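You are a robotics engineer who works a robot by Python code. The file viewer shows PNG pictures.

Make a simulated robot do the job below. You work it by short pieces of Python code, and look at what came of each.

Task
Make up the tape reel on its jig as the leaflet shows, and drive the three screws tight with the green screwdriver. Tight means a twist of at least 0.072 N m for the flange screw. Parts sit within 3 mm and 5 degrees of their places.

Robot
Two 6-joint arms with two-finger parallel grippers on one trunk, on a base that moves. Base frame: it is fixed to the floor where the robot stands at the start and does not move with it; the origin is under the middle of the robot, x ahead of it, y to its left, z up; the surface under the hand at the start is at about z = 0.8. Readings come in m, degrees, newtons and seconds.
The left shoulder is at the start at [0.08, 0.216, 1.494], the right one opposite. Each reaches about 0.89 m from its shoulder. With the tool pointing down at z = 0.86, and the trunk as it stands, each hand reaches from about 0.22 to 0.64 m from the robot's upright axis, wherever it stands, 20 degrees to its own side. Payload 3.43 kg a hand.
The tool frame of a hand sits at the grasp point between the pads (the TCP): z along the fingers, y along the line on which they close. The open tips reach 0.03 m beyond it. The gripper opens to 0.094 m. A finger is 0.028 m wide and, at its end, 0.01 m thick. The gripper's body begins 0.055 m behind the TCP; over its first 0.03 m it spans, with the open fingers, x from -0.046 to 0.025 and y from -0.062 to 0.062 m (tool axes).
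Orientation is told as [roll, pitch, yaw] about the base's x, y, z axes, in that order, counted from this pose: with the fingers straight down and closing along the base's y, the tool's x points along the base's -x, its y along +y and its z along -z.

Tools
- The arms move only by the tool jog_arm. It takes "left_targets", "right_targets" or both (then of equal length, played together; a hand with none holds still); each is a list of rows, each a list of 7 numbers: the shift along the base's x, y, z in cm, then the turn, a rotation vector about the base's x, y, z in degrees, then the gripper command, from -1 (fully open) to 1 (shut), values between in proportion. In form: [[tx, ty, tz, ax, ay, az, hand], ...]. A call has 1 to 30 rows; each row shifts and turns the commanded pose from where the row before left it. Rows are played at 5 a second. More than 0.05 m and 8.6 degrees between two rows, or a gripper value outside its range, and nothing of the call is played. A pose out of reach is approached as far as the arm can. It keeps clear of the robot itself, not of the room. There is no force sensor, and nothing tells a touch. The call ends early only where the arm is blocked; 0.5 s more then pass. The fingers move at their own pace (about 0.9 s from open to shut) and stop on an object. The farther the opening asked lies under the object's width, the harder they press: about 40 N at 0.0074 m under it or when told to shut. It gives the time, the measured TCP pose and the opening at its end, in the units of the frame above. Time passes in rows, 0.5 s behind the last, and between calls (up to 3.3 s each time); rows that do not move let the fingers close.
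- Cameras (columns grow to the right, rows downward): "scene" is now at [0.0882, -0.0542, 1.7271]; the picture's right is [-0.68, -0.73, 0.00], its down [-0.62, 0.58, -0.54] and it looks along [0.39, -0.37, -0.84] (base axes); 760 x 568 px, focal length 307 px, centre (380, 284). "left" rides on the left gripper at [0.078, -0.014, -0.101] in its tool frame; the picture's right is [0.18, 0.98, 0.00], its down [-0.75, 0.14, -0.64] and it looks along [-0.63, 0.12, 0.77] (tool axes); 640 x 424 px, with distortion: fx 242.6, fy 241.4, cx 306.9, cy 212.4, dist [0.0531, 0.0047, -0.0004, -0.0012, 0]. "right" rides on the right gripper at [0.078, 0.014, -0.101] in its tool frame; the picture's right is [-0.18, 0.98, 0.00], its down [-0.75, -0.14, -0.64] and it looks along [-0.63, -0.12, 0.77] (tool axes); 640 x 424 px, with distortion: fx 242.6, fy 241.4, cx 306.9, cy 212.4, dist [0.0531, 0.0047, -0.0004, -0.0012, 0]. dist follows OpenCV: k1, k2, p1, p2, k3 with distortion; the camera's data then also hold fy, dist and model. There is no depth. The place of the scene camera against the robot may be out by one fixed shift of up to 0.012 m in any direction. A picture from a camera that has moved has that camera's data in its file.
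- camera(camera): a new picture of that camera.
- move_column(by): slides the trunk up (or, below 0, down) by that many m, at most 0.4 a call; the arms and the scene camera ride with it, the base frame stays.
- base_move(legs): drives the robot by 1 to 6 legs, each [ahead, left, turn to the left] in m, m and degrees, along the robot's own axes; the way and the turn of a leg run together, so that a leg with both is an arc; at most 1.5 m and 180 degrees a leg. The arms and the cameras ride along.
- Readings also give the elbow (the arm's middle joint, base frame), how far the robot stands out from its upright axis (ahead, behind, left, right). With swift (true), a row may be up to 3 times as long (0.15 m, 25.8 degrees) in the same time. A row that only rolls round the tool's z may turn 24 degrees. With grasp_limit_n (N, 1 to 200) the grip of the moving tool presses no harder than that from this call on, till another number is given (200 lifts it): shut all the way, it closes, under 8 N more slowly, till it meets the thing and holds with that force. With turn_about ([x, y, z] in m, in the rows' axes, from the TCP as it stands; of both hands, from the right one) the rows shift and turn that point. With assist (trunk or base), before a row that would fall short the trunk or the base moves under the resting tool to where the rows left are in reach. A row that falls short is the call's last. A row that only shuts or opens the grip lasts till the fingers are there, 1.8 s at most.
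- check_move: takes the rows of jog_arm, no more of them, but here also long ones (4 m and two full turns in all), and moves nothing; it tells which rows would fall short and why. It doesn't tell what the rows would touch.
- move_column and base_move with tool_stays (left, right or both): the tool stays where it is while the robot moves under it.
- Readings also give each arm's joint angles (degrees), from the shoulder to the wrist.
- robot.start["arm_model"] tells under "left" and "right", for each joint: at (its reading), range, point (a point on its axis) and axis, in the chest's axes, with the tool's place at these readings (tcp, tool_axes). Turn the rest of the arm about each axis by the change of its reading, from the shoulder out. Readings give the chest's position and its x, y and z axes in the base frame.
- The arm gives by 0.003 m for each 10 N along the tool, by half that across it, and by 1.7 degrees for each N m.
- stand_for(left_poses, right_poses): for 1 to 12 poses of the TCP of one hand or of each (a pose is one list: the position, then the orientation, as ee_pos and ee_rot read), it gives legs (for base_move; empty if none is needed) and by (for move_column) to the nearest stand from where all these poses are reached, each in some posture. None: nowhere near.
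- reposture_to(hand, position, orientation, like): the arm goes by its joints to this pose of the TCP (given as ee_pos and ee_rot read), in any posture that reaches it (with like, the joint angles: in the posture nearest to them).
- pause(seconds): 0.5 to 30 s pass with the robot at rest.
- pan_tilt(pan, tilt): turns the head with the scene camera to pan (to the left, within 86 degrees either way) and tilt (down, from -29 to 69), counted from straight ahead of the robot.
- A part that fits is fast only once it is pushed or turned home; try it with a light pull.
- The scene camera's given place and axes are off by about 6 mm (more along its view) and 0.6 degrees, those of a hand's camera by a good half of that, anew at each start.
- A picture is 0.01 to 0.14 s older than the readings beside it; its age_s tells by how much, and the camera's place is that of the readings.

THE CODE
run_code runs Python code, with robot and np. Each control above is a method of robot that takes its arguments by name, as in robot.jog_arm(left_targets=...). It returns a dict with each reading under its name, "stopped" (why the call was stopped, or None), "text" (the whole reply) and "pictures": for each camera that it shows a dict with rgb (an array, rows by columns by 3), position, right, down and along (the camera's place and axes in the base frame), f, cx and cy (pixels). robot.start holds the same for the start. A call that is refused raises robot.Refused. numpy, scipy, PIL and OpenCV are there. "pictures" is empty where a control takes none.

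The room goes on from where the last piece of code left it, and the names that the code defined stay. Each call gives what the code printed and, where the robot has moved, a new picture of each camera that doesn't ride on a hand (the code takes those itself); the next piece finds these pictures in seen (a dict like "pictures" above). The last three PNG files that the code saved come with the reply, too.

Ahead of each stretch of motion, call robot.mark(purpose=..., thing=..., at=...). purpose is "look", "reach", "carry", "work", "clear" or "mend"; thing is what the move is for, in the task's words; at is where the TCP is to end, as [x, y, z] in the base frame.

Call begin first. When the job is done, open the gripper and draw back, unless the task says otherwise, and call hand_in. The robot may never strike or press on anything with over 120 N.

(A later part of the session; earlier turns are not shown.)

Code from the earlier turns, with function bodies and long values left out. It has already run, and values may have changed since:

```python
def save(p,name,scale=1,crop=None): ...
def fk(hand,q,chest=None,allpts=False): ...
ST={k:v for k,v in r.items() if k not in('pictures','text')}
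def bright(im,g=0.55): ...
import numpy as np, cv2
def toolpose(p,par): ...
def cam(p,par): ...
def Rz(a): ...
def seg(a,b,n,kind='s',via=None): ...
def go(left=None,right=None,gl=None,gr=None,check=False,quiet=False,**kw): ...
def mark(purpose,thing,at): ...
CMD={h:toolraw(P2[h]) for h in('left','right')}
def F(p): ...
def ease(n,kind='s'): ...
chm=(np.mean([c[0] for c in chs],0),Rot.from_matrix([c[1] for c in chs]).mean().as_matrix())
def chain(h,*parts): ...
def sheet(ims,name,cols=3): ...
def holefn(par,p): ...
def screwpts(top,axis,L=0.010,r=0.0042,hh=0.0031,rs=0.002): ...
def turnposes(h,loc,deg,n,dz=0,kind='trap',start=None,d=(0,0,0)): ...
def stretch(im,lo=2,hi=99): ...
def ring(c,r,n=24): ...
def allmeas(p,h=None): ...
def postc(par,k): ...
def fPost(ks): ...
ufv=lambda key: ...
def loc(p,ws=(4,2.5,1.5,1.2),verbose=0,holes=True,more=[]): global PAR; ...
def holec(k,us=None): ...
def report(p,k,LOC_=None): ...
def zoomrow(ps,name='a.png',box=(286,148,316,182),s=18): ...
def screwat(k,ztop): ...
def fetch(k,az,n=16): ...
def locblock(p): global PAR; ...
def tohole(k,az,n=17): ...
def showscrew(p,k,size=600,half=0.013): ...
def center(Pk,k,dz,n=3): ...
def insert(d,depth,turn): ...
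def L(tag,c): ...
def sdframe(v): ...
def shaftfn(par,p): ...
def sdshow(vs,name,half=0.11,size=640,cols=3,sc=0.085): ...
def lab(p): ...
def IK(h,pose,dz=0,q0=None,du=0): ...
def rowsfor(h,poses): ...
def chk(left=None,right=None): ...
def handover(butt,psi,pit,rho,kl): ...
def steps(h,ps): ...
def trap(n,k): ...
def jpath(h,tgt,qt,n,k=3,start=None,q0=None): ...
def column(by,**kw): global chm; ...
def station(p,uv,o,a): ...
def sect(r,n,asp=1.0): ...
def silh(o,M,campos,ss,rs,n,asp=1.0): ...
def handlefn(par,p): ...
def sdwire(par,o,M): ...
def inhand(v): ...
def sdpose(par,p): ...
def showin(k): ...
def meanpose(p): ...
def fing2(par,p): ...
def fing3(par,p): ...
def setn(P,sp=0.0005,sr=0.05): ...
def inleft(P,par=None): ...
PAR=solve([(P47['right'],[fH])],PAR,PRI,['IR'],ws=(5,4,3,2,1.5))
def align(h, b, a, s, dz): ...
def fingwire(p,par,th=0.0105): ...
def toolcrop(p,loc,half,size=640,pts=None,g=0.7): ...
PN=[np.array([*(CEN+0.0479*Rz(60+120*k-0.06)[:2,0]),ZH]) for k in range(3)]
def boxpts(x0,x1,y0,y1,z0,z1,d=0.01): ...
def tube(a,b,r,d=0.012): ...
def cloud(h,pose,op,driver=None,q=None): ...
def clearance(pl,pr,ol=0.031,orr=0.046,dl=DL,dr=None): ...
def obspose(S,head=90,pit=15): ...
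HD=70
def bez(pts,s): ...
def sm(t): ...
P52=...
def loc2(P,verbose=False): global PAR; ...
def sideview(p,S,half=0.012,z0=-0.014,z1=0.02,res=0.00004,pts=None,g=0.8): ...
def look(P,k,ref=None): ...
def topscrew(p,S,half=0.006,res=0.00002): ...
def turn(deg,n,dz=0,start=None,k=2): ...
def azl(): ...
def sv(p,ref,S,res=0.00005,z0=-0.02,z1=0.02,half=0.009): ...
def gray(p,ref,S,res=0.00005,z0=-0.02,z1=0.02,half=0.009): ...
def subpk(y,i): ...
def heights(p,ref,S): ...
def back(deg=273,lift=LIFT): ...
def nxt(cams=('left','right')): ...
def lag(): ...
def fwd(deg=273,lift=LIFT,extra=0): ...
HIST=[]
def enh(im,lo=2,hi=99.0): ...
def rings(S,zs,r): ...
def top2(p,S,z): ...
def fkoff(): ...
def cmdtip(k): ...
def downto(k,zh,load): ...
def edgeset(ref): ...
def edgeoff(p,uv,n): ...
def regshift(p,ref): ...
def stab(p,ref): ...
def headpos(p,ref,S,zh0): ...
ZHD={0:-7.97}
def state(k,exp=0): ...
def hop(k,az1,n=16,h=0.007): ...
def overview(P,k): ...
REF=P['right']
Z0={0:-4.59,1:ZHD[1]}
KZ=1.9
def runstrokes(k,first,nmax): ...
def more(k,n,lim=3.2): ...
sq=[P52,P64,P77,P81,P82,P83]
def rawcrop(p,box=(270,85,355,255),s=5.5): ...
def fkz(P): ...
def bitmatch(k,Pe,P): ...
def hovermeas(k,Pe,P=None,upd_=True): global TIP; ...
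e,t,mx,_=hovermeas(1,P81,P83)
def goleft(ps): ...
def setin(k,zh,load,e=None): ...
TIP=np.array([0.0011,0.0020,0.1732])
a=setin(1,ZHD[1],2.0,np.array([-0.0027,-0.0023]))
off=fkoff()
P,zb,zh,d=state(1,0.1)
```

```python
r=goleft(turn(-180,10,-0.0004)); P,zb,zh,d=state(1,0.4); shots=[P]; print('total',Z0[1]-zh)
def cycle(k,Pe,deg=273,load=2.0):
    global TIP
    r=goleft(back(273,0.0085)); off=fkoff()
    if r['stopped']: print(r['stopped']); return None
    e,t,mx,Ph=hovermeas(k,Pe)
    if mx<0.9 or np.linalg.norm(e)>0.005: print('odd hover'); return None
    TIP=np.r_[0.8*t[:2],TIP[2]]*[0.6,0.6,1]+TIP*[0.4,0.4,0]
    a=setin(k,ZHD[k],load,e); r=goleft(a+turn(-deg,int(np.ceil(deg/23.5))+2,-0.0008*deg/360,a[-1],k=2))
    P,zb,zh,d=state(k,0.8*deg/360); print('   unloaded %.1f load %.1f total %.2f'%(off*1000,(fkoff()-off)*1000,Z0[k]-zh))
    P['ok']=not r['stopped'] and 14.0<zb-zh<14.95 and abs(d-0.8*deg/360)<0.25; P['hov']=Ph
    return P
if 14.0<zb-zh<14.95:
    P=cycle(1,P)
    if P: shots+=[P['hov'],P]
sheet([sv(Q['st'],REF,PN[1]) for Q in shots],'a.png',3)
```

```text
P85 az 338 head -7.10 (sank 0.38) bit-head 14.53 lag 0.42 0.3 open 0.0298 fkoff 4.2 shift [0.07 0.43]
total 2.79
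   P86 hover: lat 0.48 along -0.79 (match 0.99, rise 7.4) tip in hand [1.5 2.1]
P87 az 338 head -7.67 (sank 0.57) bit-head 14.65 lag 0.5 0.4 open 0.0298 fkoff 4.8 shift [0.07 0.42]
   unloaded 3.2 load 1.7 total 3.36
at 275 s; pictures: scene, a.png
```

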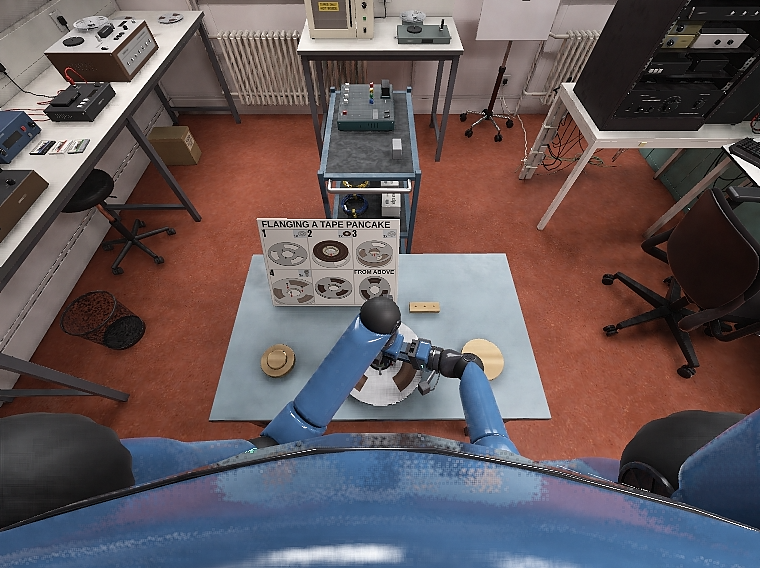

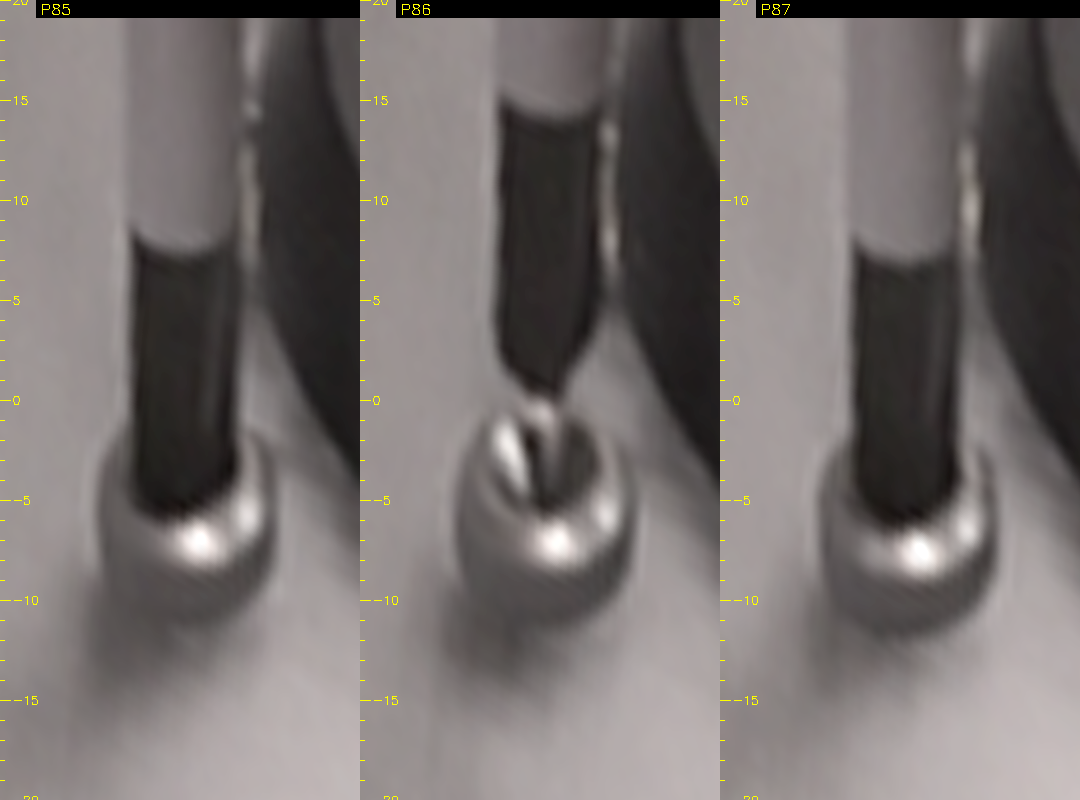

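```python
P=cycle(1,P87,183); shots=[P]
if P and P['ok']:
    a=turn(-75,5,-0.00017,k=1); r=goleft(a+turn(-15,3,-0.00003,a[-1],k=0)); P,zb,zh,d=state(1,0.18); shots.append(P); print('total',Z0[1]-zh)
sheet([sv(Q['st'],REF,PN[1]) for Q in [P87]+shots],'a.png',3)
```

```text
P88 hover: lat -0.23 along -0.78 (match 1.00, rise 6.8) tip in hand [1.8 2.1]
P89 az 68 head -8.01 (sank 0.34) bit-head 14.37 lag 0.5 0.3 open 0.0298 fkoff 5.2 shift [0.05 0.86]
   unloaded 3.2 load 2.0 total 3.70
P90 az 338 head -8.20 (sank 0.19) bit-head 14.79 lag 1.09 1.1 open 0.0298 fkoff 4.9 shift [0.09 0.94]
total 3.8899999999999997
at 284 s; pictures: scene, a.png
```

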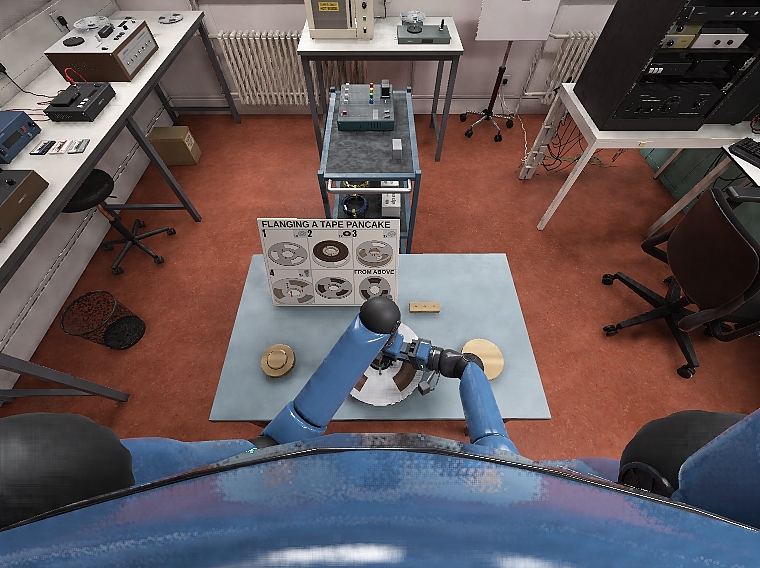

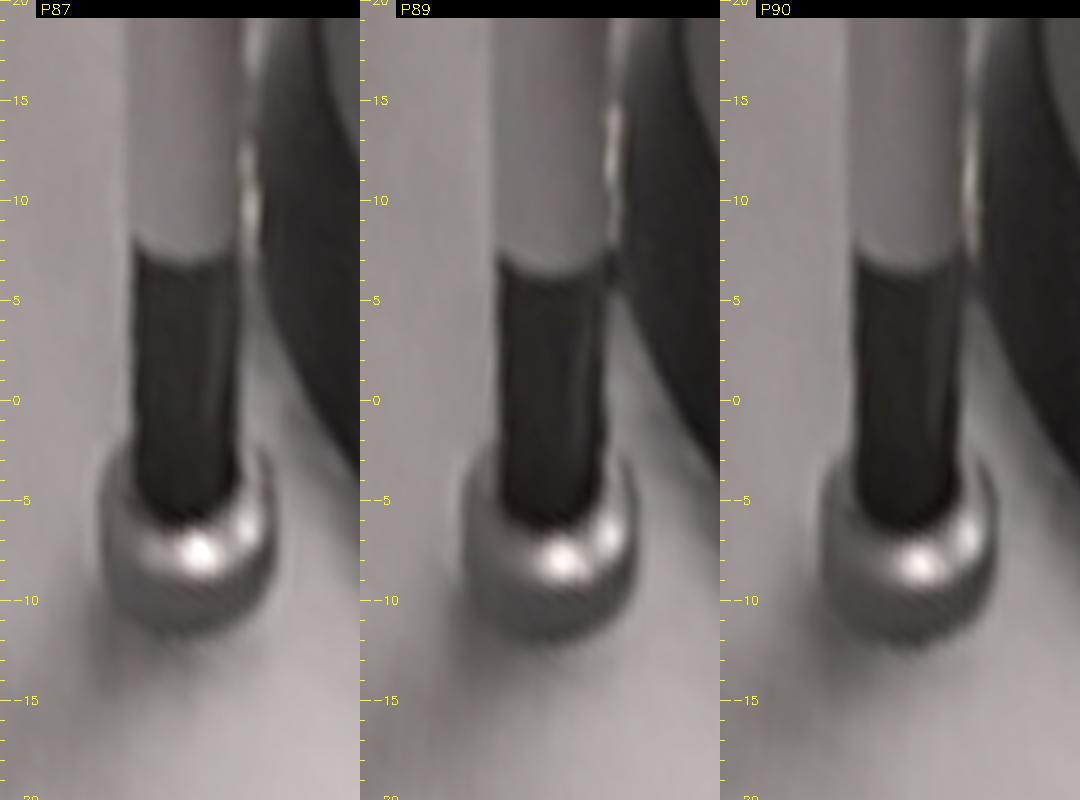

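```python
def back(deg=273,lift=0.0085,ease_=0):
    pre=turn(ease_,2,0,k=0) if ease_ else []; p,M=pre[-1] if pre else CMD['left']
    a=[(p+[0,0,lift*s],M) for s in (0.26,0.74,1.0)]; return pre+a+turn(deg-ease_,14,0,a[-1])
r=goleft(back(273,0.0085,3)); off=fkoff(); print('unloaded lag',lag())
e,t,mx,Ph=hovermeas(1,P90); print('head',headpos(Ph['st'],REF,PN[1],ZHD[1]))
shots=[Ph]
if mx>0.9 and np.linalg.norm(e)<0.004:
    a=setin(1,ZHD[1],2.2,e); r=goleft(a+turn(-25,5,-0.00005,a[-1],k=0)); P,zb,zh,d=state(1,0.03); shots.append(P)
    for i in range(3):
        if not 14.0<zb-zh<15.0 or lag()[0]>1.55: break
        r=goleft(turn(-20,4,-0.00003,k=0)); P,zb,zh,d=state(1,0.02); shots.append(P)
    print('total',Z0[1]-zh)
sheet([sv(Q['st'],REF,PN[1]) for Q in shots],'a.png',5)
```

```text
unloaded lag (np.float64(0.57), 0.4)
   P91 hover: lat -0.06 along -0.25 (match 0.99, rise 6.3) tip in hand [1.8 2. ]
head (np.float64(0.9), np.float64(-8.29))
P92 az 226 head -8.18 (sank -0.02) bit-head 14.88 lag 1.11 1.1 open 0.0297 fkoff 4.7 shift [0.14 0.44]
P93 az 206 head -8.20 (sank 0.02) bit-head 14.79 lag 1.2 1.2 open 0.0297 fkoff 4.3 shift [0.14 0.79]
P94 az 186 head -8.23 (sank 0.03) bit-head 14.73 lag 1.38 1.4 open 0.0297 fkoff 4.8 shift [0.11 0.93]
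P95 az 166 head -8.21 (sank -0.02) bit-head 14.64 lag 2.06 1.9 open 0.0297 fkoff 4.4 shift [0.06 0.86]
total 3.9000000000000012
at 294 s; pictures: scene, a.png
```

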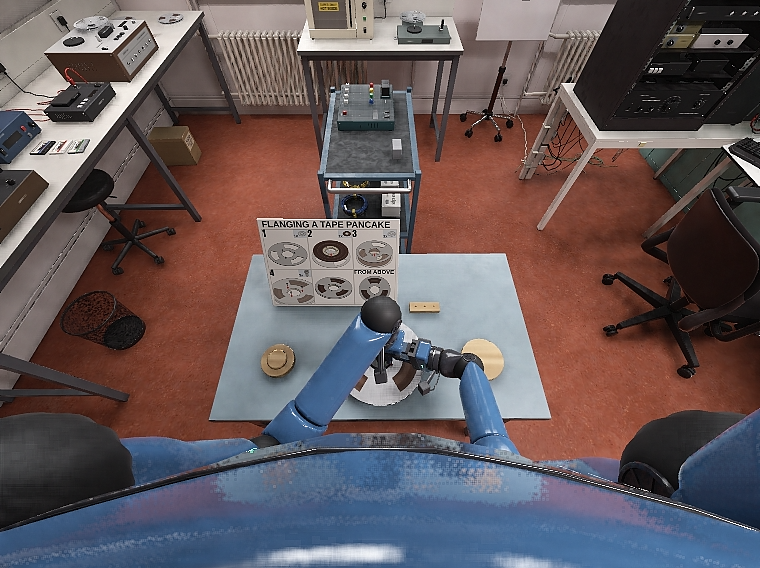

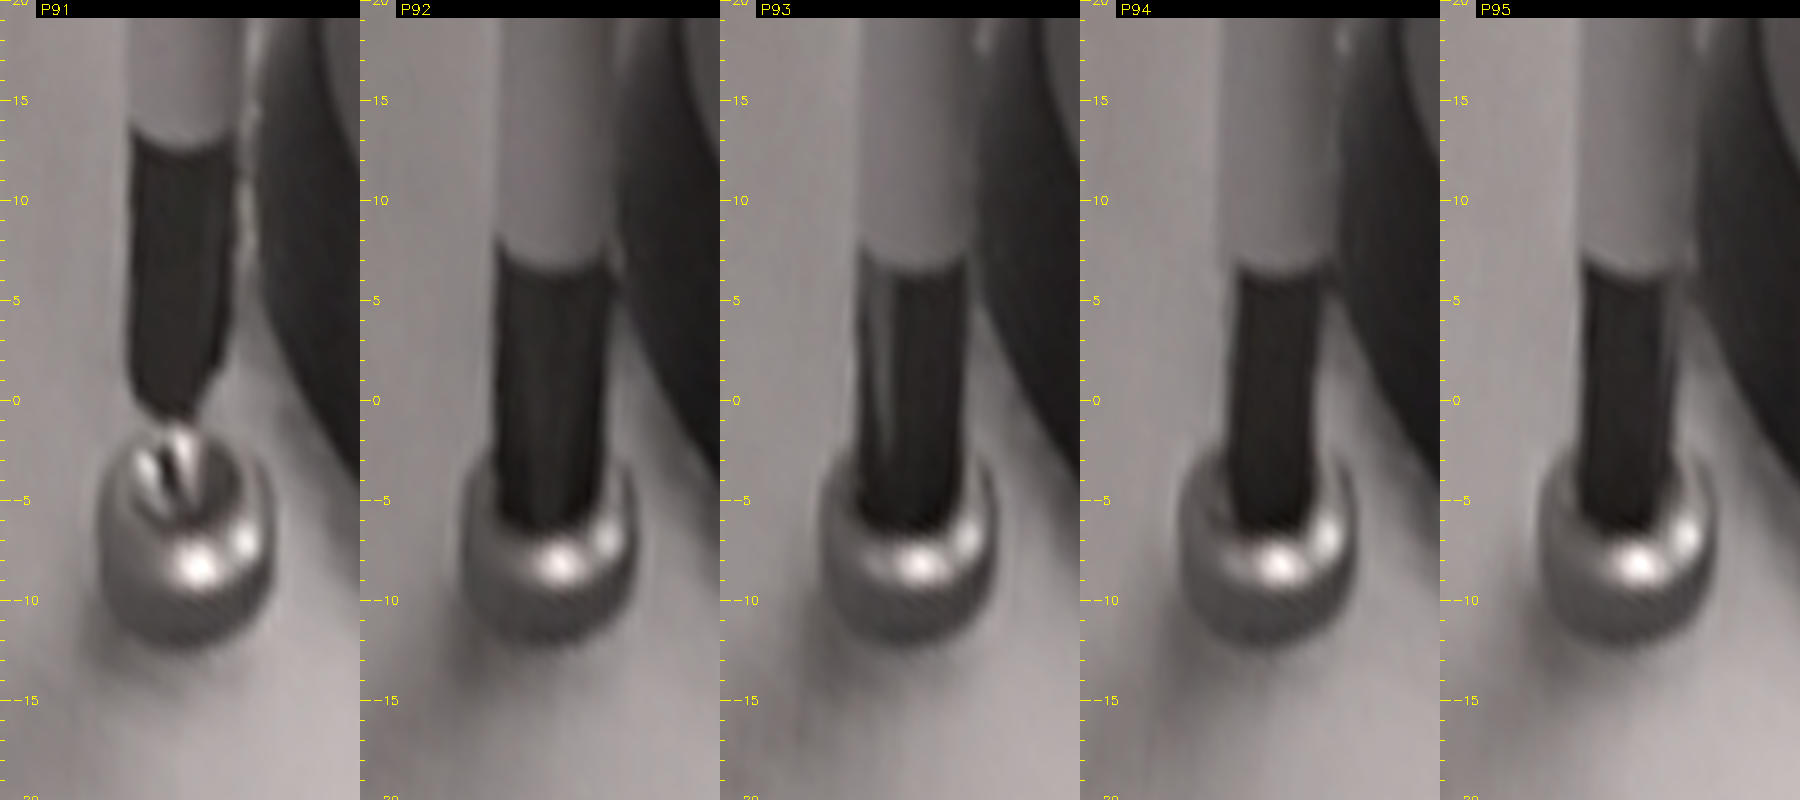

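```python
sheet([rawcrop(Q['left'],(270,125,360,255),4.5) for Q in (P87,P92,P94,P95)],'b.png',4)
mark('clear','screw',CMD['left'][0]+[0,0,0.005])
r=goleft(turn(4,2,0,k=0)); print('after easing',lag(),ST['left_opening'])
r=goleft(chain('left',([0,0,0.005],3,'s')))
P,zb,zh,d=state(1,0.0)
sheet([sv(Q['st'],REF,PN[1]) for Q in (P95,P)],'a.png',2)
```

```text
after easing (np.float64(0.08), -0.1) 0.03
P96 az 170 head -8.39 (sank 0.18) bit-head 19.36 lag 0.28 0.2 open 0.03 fkoff 3.7 shift [0.05 0.7 ]
at 296 s; pictures: scene, b.png, a.png
```

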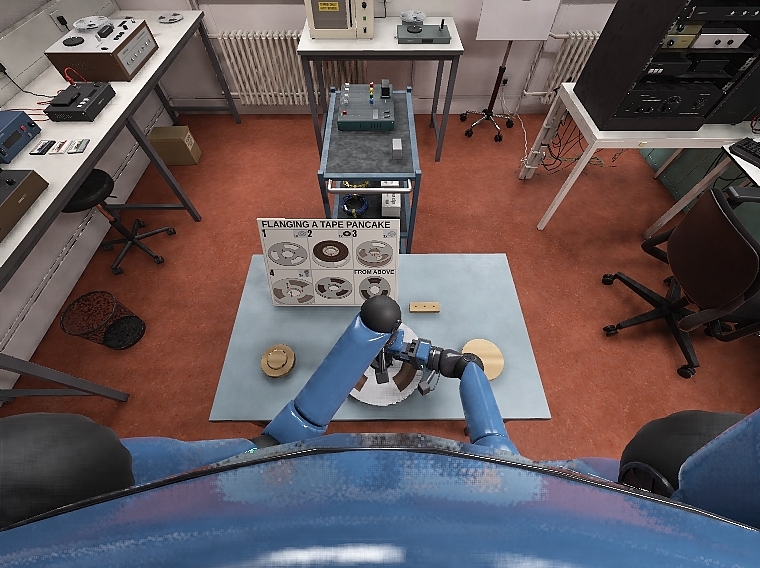

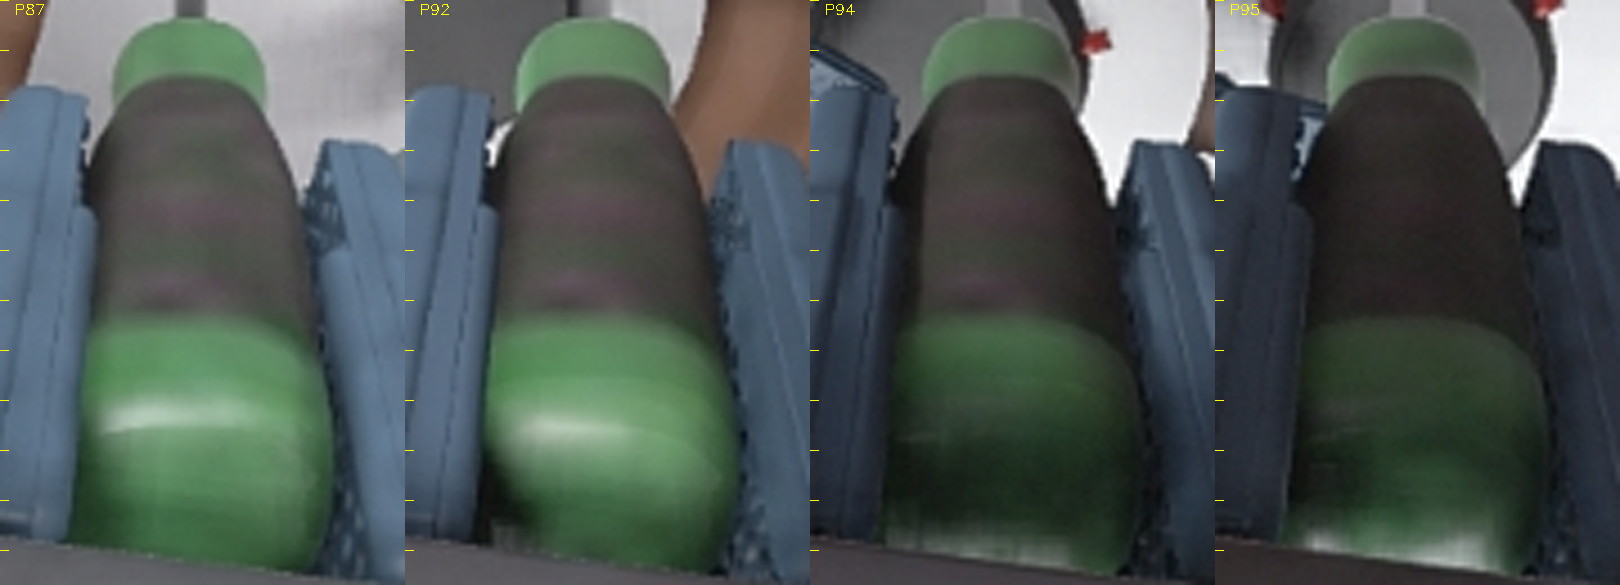

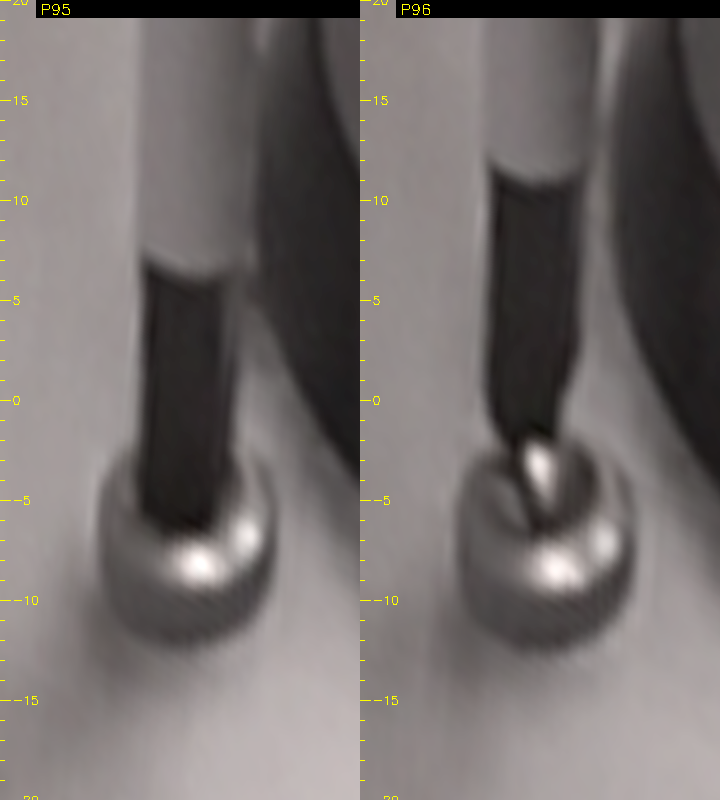

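```python
TIP=np.array([0.0016,0.0020,0.1732]); co=cmdtip(1); print(co)
def hop(k,az1,n,off,h=0.006,up=0.011):
    p,M=CMD['left']; t0=p+M@TIP; t1=PN[k]+np.array([off[0],off[1],h-0.0015]); deg=(az1-azl())%360
    pl=[]; a=[(p+[0,0,up*s],M) for s in (0.3,0.7,1.0)]; t0=t0+[0,0,up]
    for s,sr in zip(ease(n),trap(n,3)):
        t=bez([t0,t0+[0,0,0.012],t1+[0,0,0.013],t1],s); N=Rz(deg*sr)@M; pl.append((t-N@TIP,N))
    R1=obspose(PN[k],HD); pr=[CMD['right']]*3+seg(CMD['right'],R1,n,'s')
    return a+pl,pr
pl,pr=hop(2,298,18,[-0.0003,0.0004])
print(steps('left',pl),steps('right',pr)); print([round(((p+M@TIP)[2])*1000) for p,M in pl]); clearance(pl[::4],pr[::4]); txt=chk(pl,pr); print(txt)
if 'every row' in txt and steps('left',pl)[1]<=8.6:
    mark('carry','green screwdriver',pl[-1][0])
    r=go(pl,pr)
    P=nxt(); look(P,2); print('fkoff',fkoff(),lag()); overview(P,2); save(P['right'],'b.png',2)
```

```text
[ 0.00129767  0.0020533  -0.00634172]
[1.  8.5] [0.7 0. ]
[838, 842, 846, 846, 847, 848, 850, 851, 853, 854, 855, 855, 855, 854, 853, 851, 850, 848, 847, 846, 846]
0 hands 29 leaf 234 174 zmin 0.841 0.853 [ -39    0  109    0 -110   29] [  3  -6  67  84 -68 -26] 
1 hands 33 leaf 235 172 zmin 0.850 0.853 [ -39    0  111    0 -111   35] [  3  -6  67  84 -68 -26] 
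2 hands 40 leaf 225 157 zmin 0.856 0.853 [ -38    3  109    0 -112   67] [  5  -3  64  83 -70 -26] 
3 hands 32 leaf 194 135 zmin 0.858 0.853 [ -37    8  102    0 -111  100] [  7   0  59  82 -72 -26] 
4 hands 28 leaf 171 116 zmin 0.853 0.853 [ -37   12   96    0 -109  134] [  9   4  54  82 -73 -28] 
5 hands 33 leaf 168 109 zmin 0.849 0.853 [ -37   12   95    0 -108  155] [  9   6  52  82 -73 -28] 
every row is in reach
left t 300.0 read-cmd mm [-1.1 -3.4  0.4] deg [0.4 0.1 0.3] open 0.03 q [-37.5, 13.0, 0.0, 95.7, -0.2, -109.0, 155.8]
right t 300.0 read-cmd mm [-0.9  0.6 -1.5] deg [-0.13 -0.06 -0.1 ] open 0.0462 q [9.6, 5.8, 0.0, 53.7, 81.9, -73.5, -28.2]
P97 left vision-cmd [-0.15 -1.98  0.5 ] deg [0.32 0.05 0.3 ]
P97 right vision-cmd [-0.64  0.23 -1.36] deg [-0.16 -0.14 -0.09]
tip-screw [-0.58 -0.61  5.  ] cmd tip [-0.3  0.4  4.5]
fkoff 0.0020893083166333426 (np.float64(0.5), 0.3)
at 300 s; pictures: scene, a.png, b.png
```

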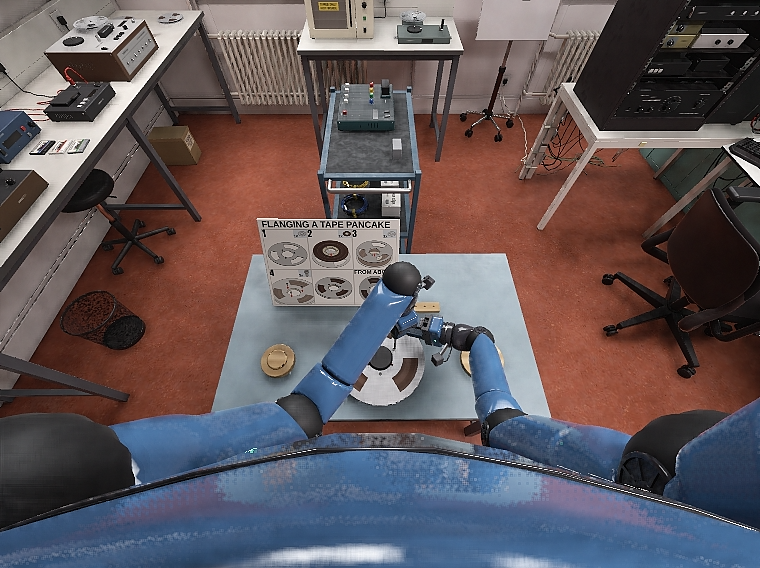

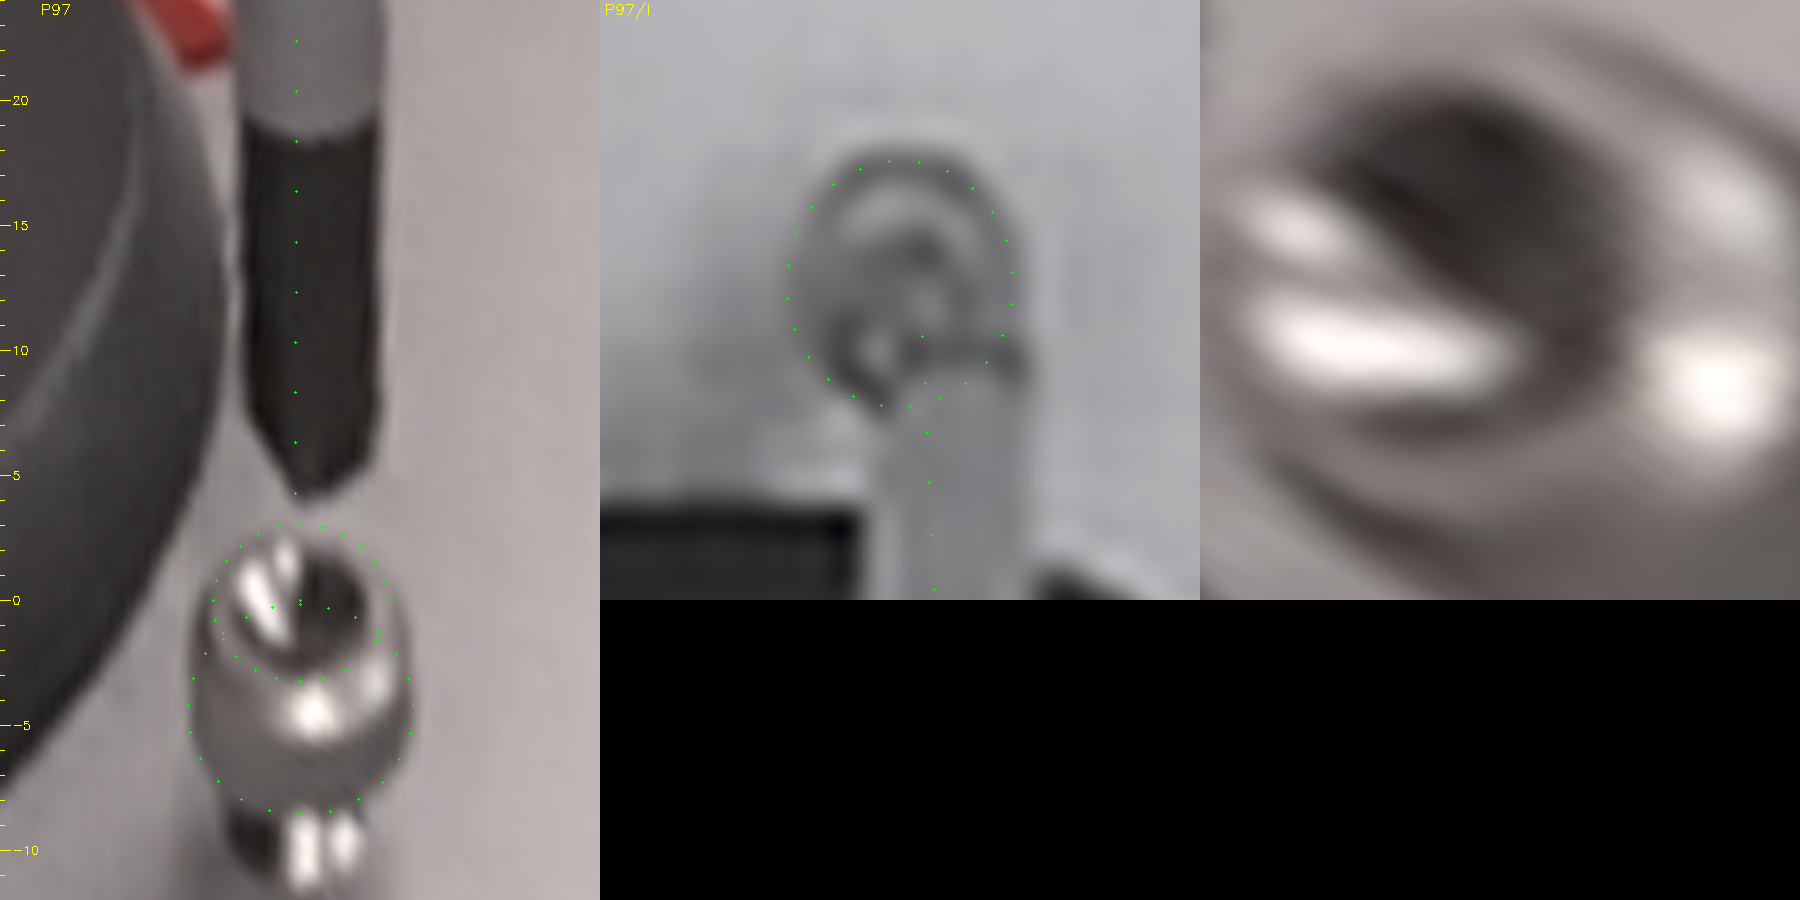

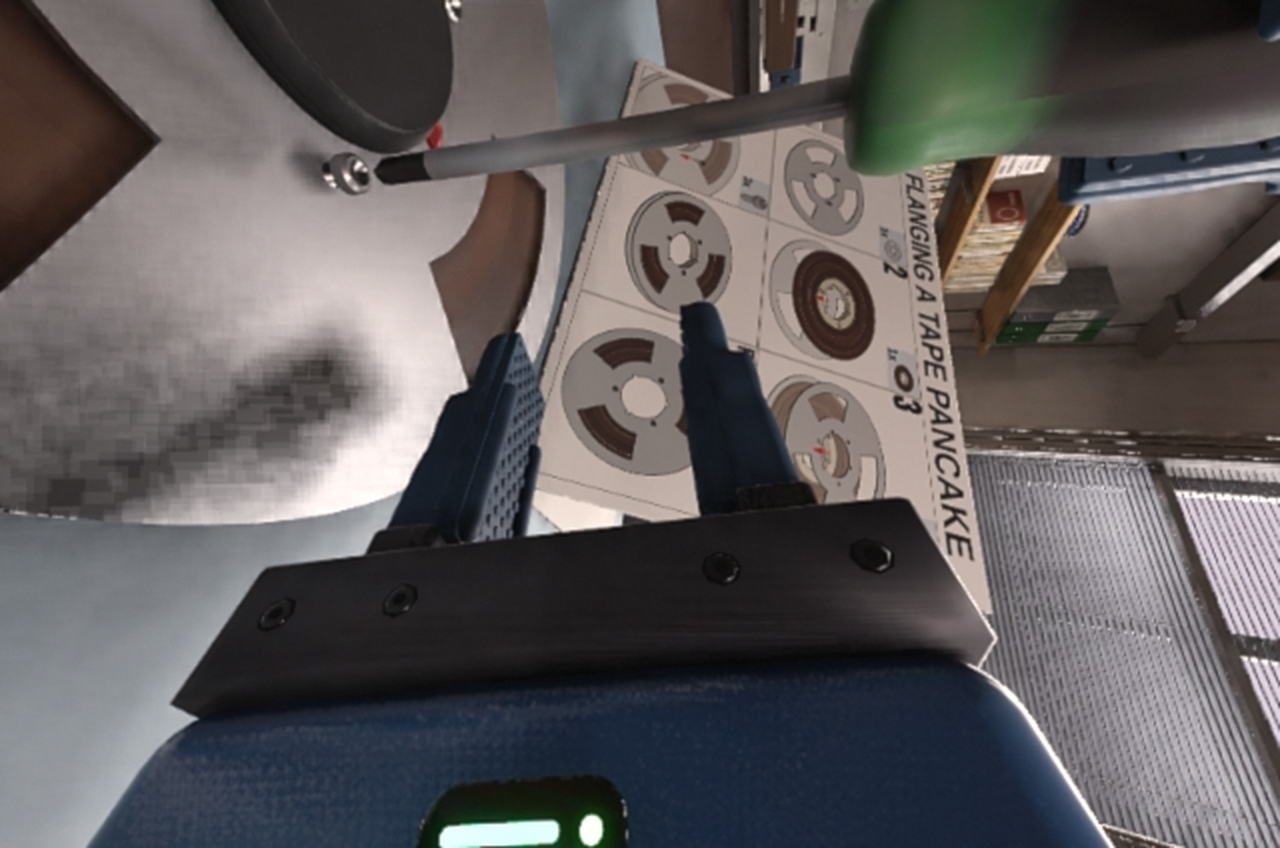

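```python
import inspect
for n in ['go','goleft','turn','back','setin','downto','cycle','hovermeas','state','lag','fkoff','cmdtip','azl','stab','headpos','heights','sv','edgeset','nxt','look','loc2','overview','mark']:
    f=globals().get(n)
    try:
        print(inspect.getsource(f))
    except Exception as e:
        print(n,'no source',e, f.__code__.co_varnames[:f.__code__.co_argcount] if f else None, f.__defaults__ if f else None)
print(ZHD,Z0,KZ,TIP,azl(),fkoff(),lag())
```

```text
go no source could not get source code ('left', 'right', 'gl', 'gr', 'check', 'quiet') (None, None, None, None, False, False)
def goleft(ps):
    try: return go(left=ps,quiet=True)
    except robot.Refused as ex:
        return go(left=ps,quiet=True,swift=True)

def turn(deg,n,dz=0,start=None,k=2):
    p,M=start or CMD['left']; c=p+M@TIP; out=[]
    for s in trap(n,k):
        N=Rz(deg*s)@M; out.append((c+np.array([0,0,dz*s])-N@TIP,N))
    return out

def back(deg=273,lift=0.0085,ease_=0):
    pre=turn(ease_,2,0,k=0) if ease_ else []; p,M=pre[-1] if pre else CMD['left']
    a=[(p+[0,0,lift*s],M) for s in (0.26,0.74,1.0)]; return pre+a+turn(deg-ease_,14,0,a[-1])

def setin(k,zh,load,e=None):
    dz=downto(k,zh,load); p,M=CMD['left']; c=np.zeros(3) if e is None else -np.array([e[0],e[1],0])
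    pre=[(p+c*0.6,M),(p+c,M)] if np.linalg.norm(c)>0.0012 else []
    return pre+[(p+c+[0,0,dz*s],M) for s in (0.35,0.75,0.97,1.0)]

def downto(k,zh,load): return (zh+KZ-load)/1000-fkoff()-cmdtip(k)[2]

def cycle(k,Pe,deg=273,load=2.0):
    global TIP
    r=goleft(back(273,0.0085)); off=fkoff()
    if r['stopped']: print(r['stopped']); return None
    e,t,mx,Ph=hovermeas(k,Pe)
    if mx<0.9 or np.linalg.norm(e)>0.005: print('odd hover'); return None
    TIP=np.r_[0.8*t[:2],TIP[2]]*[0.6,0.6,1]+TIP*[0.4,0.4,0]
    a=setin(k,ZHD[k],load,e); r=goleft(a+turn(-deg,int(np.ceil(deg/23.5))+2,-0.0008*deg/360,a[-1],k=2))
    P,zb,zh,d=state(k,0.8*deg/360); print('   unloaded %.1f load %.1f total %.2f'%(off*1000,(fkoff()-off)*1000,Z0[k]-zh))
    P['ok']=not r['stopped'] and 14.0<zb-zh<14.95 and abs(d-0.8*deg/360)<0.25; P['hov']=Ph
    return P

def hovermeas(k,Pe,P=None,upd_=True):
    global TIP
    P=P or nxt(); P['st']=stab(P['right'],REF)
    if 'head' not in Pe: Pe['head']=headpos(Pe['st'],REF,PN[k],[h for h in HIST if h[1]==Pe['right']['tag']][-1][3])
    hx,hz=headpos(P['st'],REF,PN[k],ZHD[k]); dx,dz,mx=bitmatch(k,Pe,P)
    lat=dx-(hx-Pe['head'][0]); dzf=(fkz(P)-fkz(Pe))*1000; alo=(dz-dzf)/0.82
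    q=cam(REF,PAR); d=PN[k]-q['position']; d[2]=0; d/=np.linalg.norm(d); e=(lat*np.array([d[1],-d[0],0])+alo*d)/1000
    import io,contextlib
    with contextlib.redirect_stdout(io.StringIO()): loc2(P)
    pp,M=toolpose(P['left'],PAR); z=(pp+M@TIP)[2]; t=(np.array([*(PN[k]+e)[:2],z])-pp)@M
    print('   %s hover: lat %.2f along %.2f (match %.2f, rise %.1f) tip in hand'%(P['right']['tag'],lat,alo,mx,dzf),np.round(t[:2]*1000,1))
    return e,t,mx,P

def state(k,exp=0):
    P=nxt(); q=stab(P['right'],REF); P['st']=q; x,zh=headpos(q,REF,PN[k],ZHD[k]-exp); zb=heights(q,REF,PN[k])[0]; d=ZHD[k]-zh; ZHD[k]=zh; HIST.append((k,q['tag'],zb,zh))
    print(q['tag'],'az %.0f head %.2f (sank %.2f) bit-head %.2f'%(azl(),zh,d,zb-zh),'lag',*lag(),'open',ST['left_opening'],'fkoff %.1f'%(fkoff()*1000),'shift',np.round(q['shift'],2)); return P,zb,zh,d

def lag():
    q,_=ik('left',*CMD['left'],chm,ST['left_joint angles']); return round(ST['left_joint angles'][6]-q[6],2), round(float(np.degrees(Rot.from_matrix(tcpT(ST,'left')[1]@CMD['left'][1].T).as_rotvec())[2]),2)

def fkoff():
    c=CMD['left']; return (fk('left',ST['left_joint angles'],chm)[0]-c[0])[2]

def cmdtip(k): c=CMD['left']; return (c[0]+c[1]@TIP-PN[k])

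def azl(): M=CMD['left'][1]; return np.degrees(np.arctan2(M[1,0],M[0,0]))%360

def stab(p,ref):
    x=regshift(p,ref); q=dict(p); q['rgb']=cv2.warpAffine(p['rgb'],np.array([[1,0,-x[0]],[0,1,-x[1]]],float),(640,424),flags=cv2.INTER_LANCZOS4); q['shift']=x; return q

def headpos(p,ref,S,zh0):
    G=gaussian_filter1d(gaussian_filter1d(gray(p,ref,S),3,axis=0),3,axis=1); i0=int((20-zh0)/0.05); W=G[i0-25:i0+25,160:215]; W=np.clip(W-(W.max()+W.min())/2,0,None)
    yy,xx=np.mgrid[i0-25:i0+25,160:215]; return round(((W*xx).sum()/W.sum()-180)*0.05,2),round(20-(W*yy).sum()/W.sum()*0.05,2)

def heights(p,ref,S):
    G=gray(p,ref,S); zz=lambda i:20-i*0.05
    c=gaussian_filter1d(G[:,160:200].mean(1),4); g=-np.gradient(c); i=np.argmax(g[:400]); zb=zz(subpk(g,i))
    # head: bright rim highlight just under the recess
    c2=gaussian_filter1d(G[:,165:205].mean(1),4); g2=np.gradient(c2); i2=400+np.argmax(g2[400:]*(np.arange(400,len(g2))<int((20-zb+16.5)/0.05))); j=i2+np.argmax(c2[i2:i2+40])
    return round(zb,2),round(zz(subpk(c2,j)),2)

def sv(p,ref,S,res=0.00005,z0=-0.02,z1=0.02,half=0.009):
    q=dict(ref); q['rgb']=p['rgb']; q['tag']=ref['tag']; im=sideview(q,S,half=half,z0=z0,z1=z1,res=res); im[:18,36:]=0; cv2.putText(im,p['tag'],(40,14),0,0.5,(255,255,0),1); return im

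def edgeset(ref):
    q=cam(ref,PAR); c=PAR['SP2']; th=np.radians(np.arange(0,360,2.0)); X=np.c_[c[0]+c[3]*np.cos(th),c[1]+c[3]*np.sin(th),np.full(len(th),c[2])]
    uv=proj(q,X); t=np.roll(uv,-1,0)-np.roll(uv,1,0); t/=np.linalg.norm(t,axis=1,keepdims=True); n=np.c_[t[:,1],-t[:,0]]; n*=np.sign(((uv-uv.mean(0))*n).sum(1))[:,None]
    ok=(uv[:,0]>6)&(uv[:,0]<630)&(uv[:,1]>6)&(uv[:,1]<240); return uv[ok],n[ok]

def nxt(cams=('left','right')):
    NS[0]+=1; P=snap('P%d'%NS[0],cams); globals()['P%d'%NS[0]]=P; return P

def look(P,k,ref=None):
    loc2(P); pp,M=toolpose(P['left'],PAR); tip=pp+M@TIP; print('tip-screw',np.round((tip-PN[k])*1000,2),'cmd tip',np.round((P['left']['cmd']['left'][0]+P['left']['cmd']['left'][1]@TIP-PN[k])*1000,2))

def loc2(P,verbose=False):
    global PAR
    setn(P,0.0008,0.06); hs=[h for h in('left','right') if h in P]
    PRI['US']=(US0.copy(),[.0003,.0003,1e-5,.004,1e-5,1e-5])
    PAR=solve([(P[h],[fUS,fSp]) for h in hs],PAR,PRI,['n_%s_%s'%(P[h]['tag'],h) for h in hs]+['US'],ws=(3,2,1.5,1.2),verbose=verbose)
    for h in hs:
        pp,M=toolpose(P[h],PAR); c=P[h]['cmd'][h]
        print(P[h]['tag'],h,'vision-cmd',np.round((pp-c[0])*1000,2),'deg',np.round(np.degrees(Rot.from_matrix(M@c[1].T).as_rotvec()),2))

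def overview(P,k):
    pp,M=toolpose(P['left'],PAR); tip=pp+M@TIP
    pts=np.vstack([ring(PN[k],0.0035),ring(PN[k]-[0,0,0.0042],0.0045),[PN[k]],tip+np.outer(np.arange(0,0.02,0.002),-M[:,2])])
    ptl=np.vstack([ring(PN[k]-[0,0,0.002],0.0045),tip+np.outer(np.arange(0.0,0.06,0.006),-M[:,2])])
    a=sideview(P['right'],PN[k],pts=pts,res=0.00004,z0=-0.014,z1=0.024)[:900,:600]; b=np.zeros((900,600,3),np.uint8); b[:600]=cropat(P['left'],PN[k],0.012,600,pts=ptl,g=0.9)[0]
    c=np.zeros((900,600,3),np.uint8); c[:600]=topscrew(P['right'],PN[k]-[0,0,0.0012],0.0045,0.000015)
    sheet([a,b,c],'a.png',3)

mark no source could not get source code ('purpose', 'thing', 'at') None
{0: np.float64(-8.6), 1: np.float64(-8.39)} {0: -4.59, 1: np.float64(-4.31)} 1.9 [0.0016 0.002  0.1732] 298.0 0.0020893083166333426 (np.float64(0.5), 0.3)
at 300 s; pictures: none, as the robot has not moved
```

```python
P=nxt(); loc2(P); REF=P['right']
print(headpos(REF,REF,PN[2],-4.5), heights(REF,REF,PN[2]))
print(len(edgeset(REF)[0]), regshift(P97['right'],REF))
overview(P,2)
save(P['right']['rgb'],'b.png') if 'save' in globals() else None
print(np.round(cmdtip(2)*1000,2))
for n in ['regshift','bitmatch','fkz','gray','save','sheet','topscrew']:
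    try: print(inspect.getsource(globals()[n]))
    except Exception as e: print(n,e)
```

```text
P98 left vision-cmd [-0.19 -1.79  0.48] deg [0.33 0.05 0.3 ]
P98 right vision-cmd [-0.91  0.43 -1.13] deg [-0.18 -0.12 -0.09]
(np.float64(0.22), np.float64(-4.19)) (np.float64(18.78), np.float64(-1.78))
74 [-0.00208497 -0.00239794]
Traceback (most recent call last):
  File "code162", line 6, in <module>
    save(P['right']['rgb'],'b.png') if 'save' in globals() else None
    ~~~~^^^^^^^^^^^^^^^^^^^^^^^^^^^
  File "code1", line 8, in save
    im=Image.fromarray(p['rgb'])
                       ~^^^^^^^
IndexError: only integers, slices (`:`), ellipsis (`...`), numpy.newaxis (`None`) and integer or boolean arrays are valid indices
at 300 s; pictures: a.png
```

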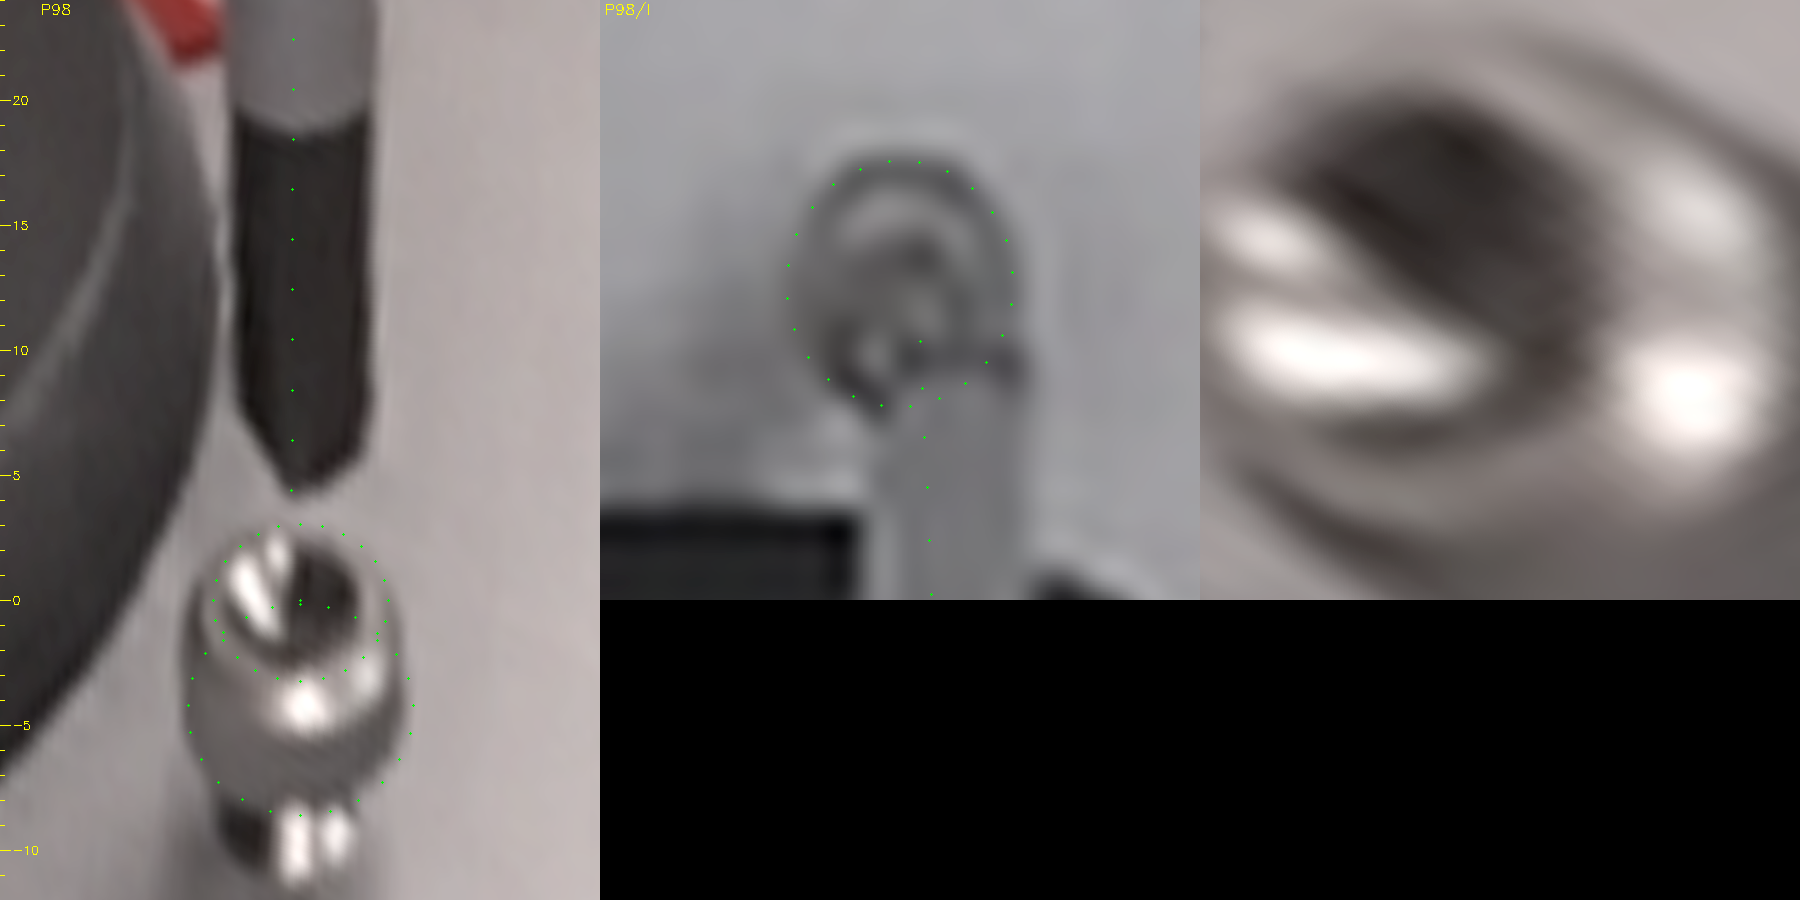

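```python
ZHD[2]=headpos(REF,REF,PN[2],-4.5)[1]; Z0[2]=ZHD[2]
KZ=(cmdtip(2)[2]+fkoff())*1000-9.6-ZHD[2]; print(KZ, np.round(cmdtip(2)*1000,2))
off=fkoff()
a=setin(2,ZHD[2],1.9,np.array([-0.0003,-0.0013]))
print(np.round((a[-1][0]-CMD['left'][0])*1000,2))
mark('work','third flange screw (drive with the green screwdriver)',a[-1][0])
r=goleft(a+turn(-28,5,-0.00006,a[-1],k=1)); print(r['stopped'])
P,zb,zh,d=state(2,0.05); print('load',(fkoff()-off)*1000)
loc2(P); overview(P,2)
```

```text
1.1793083166332918 [-0.3  0.4  4.5]
[  0.3   1.3 -11.5]
None
P99 az 270 head -4.34 (sank 0.15) bit-head 15.86 lag 0.36 0.2 open 0.03 fkoff 5.6 shift [-0.12  0.85]
load 3.4935860663809493
P99 left vision-cmd [-0.14 -1.37  3.4 ] deg [ 0.28 -0.26  0.21]
P99 right vision-cmd [-1.2   0.69 -0.93] deg [-0.18 -0.11 -0.1 ]
at 303 s; pictures: scene, a.png
```

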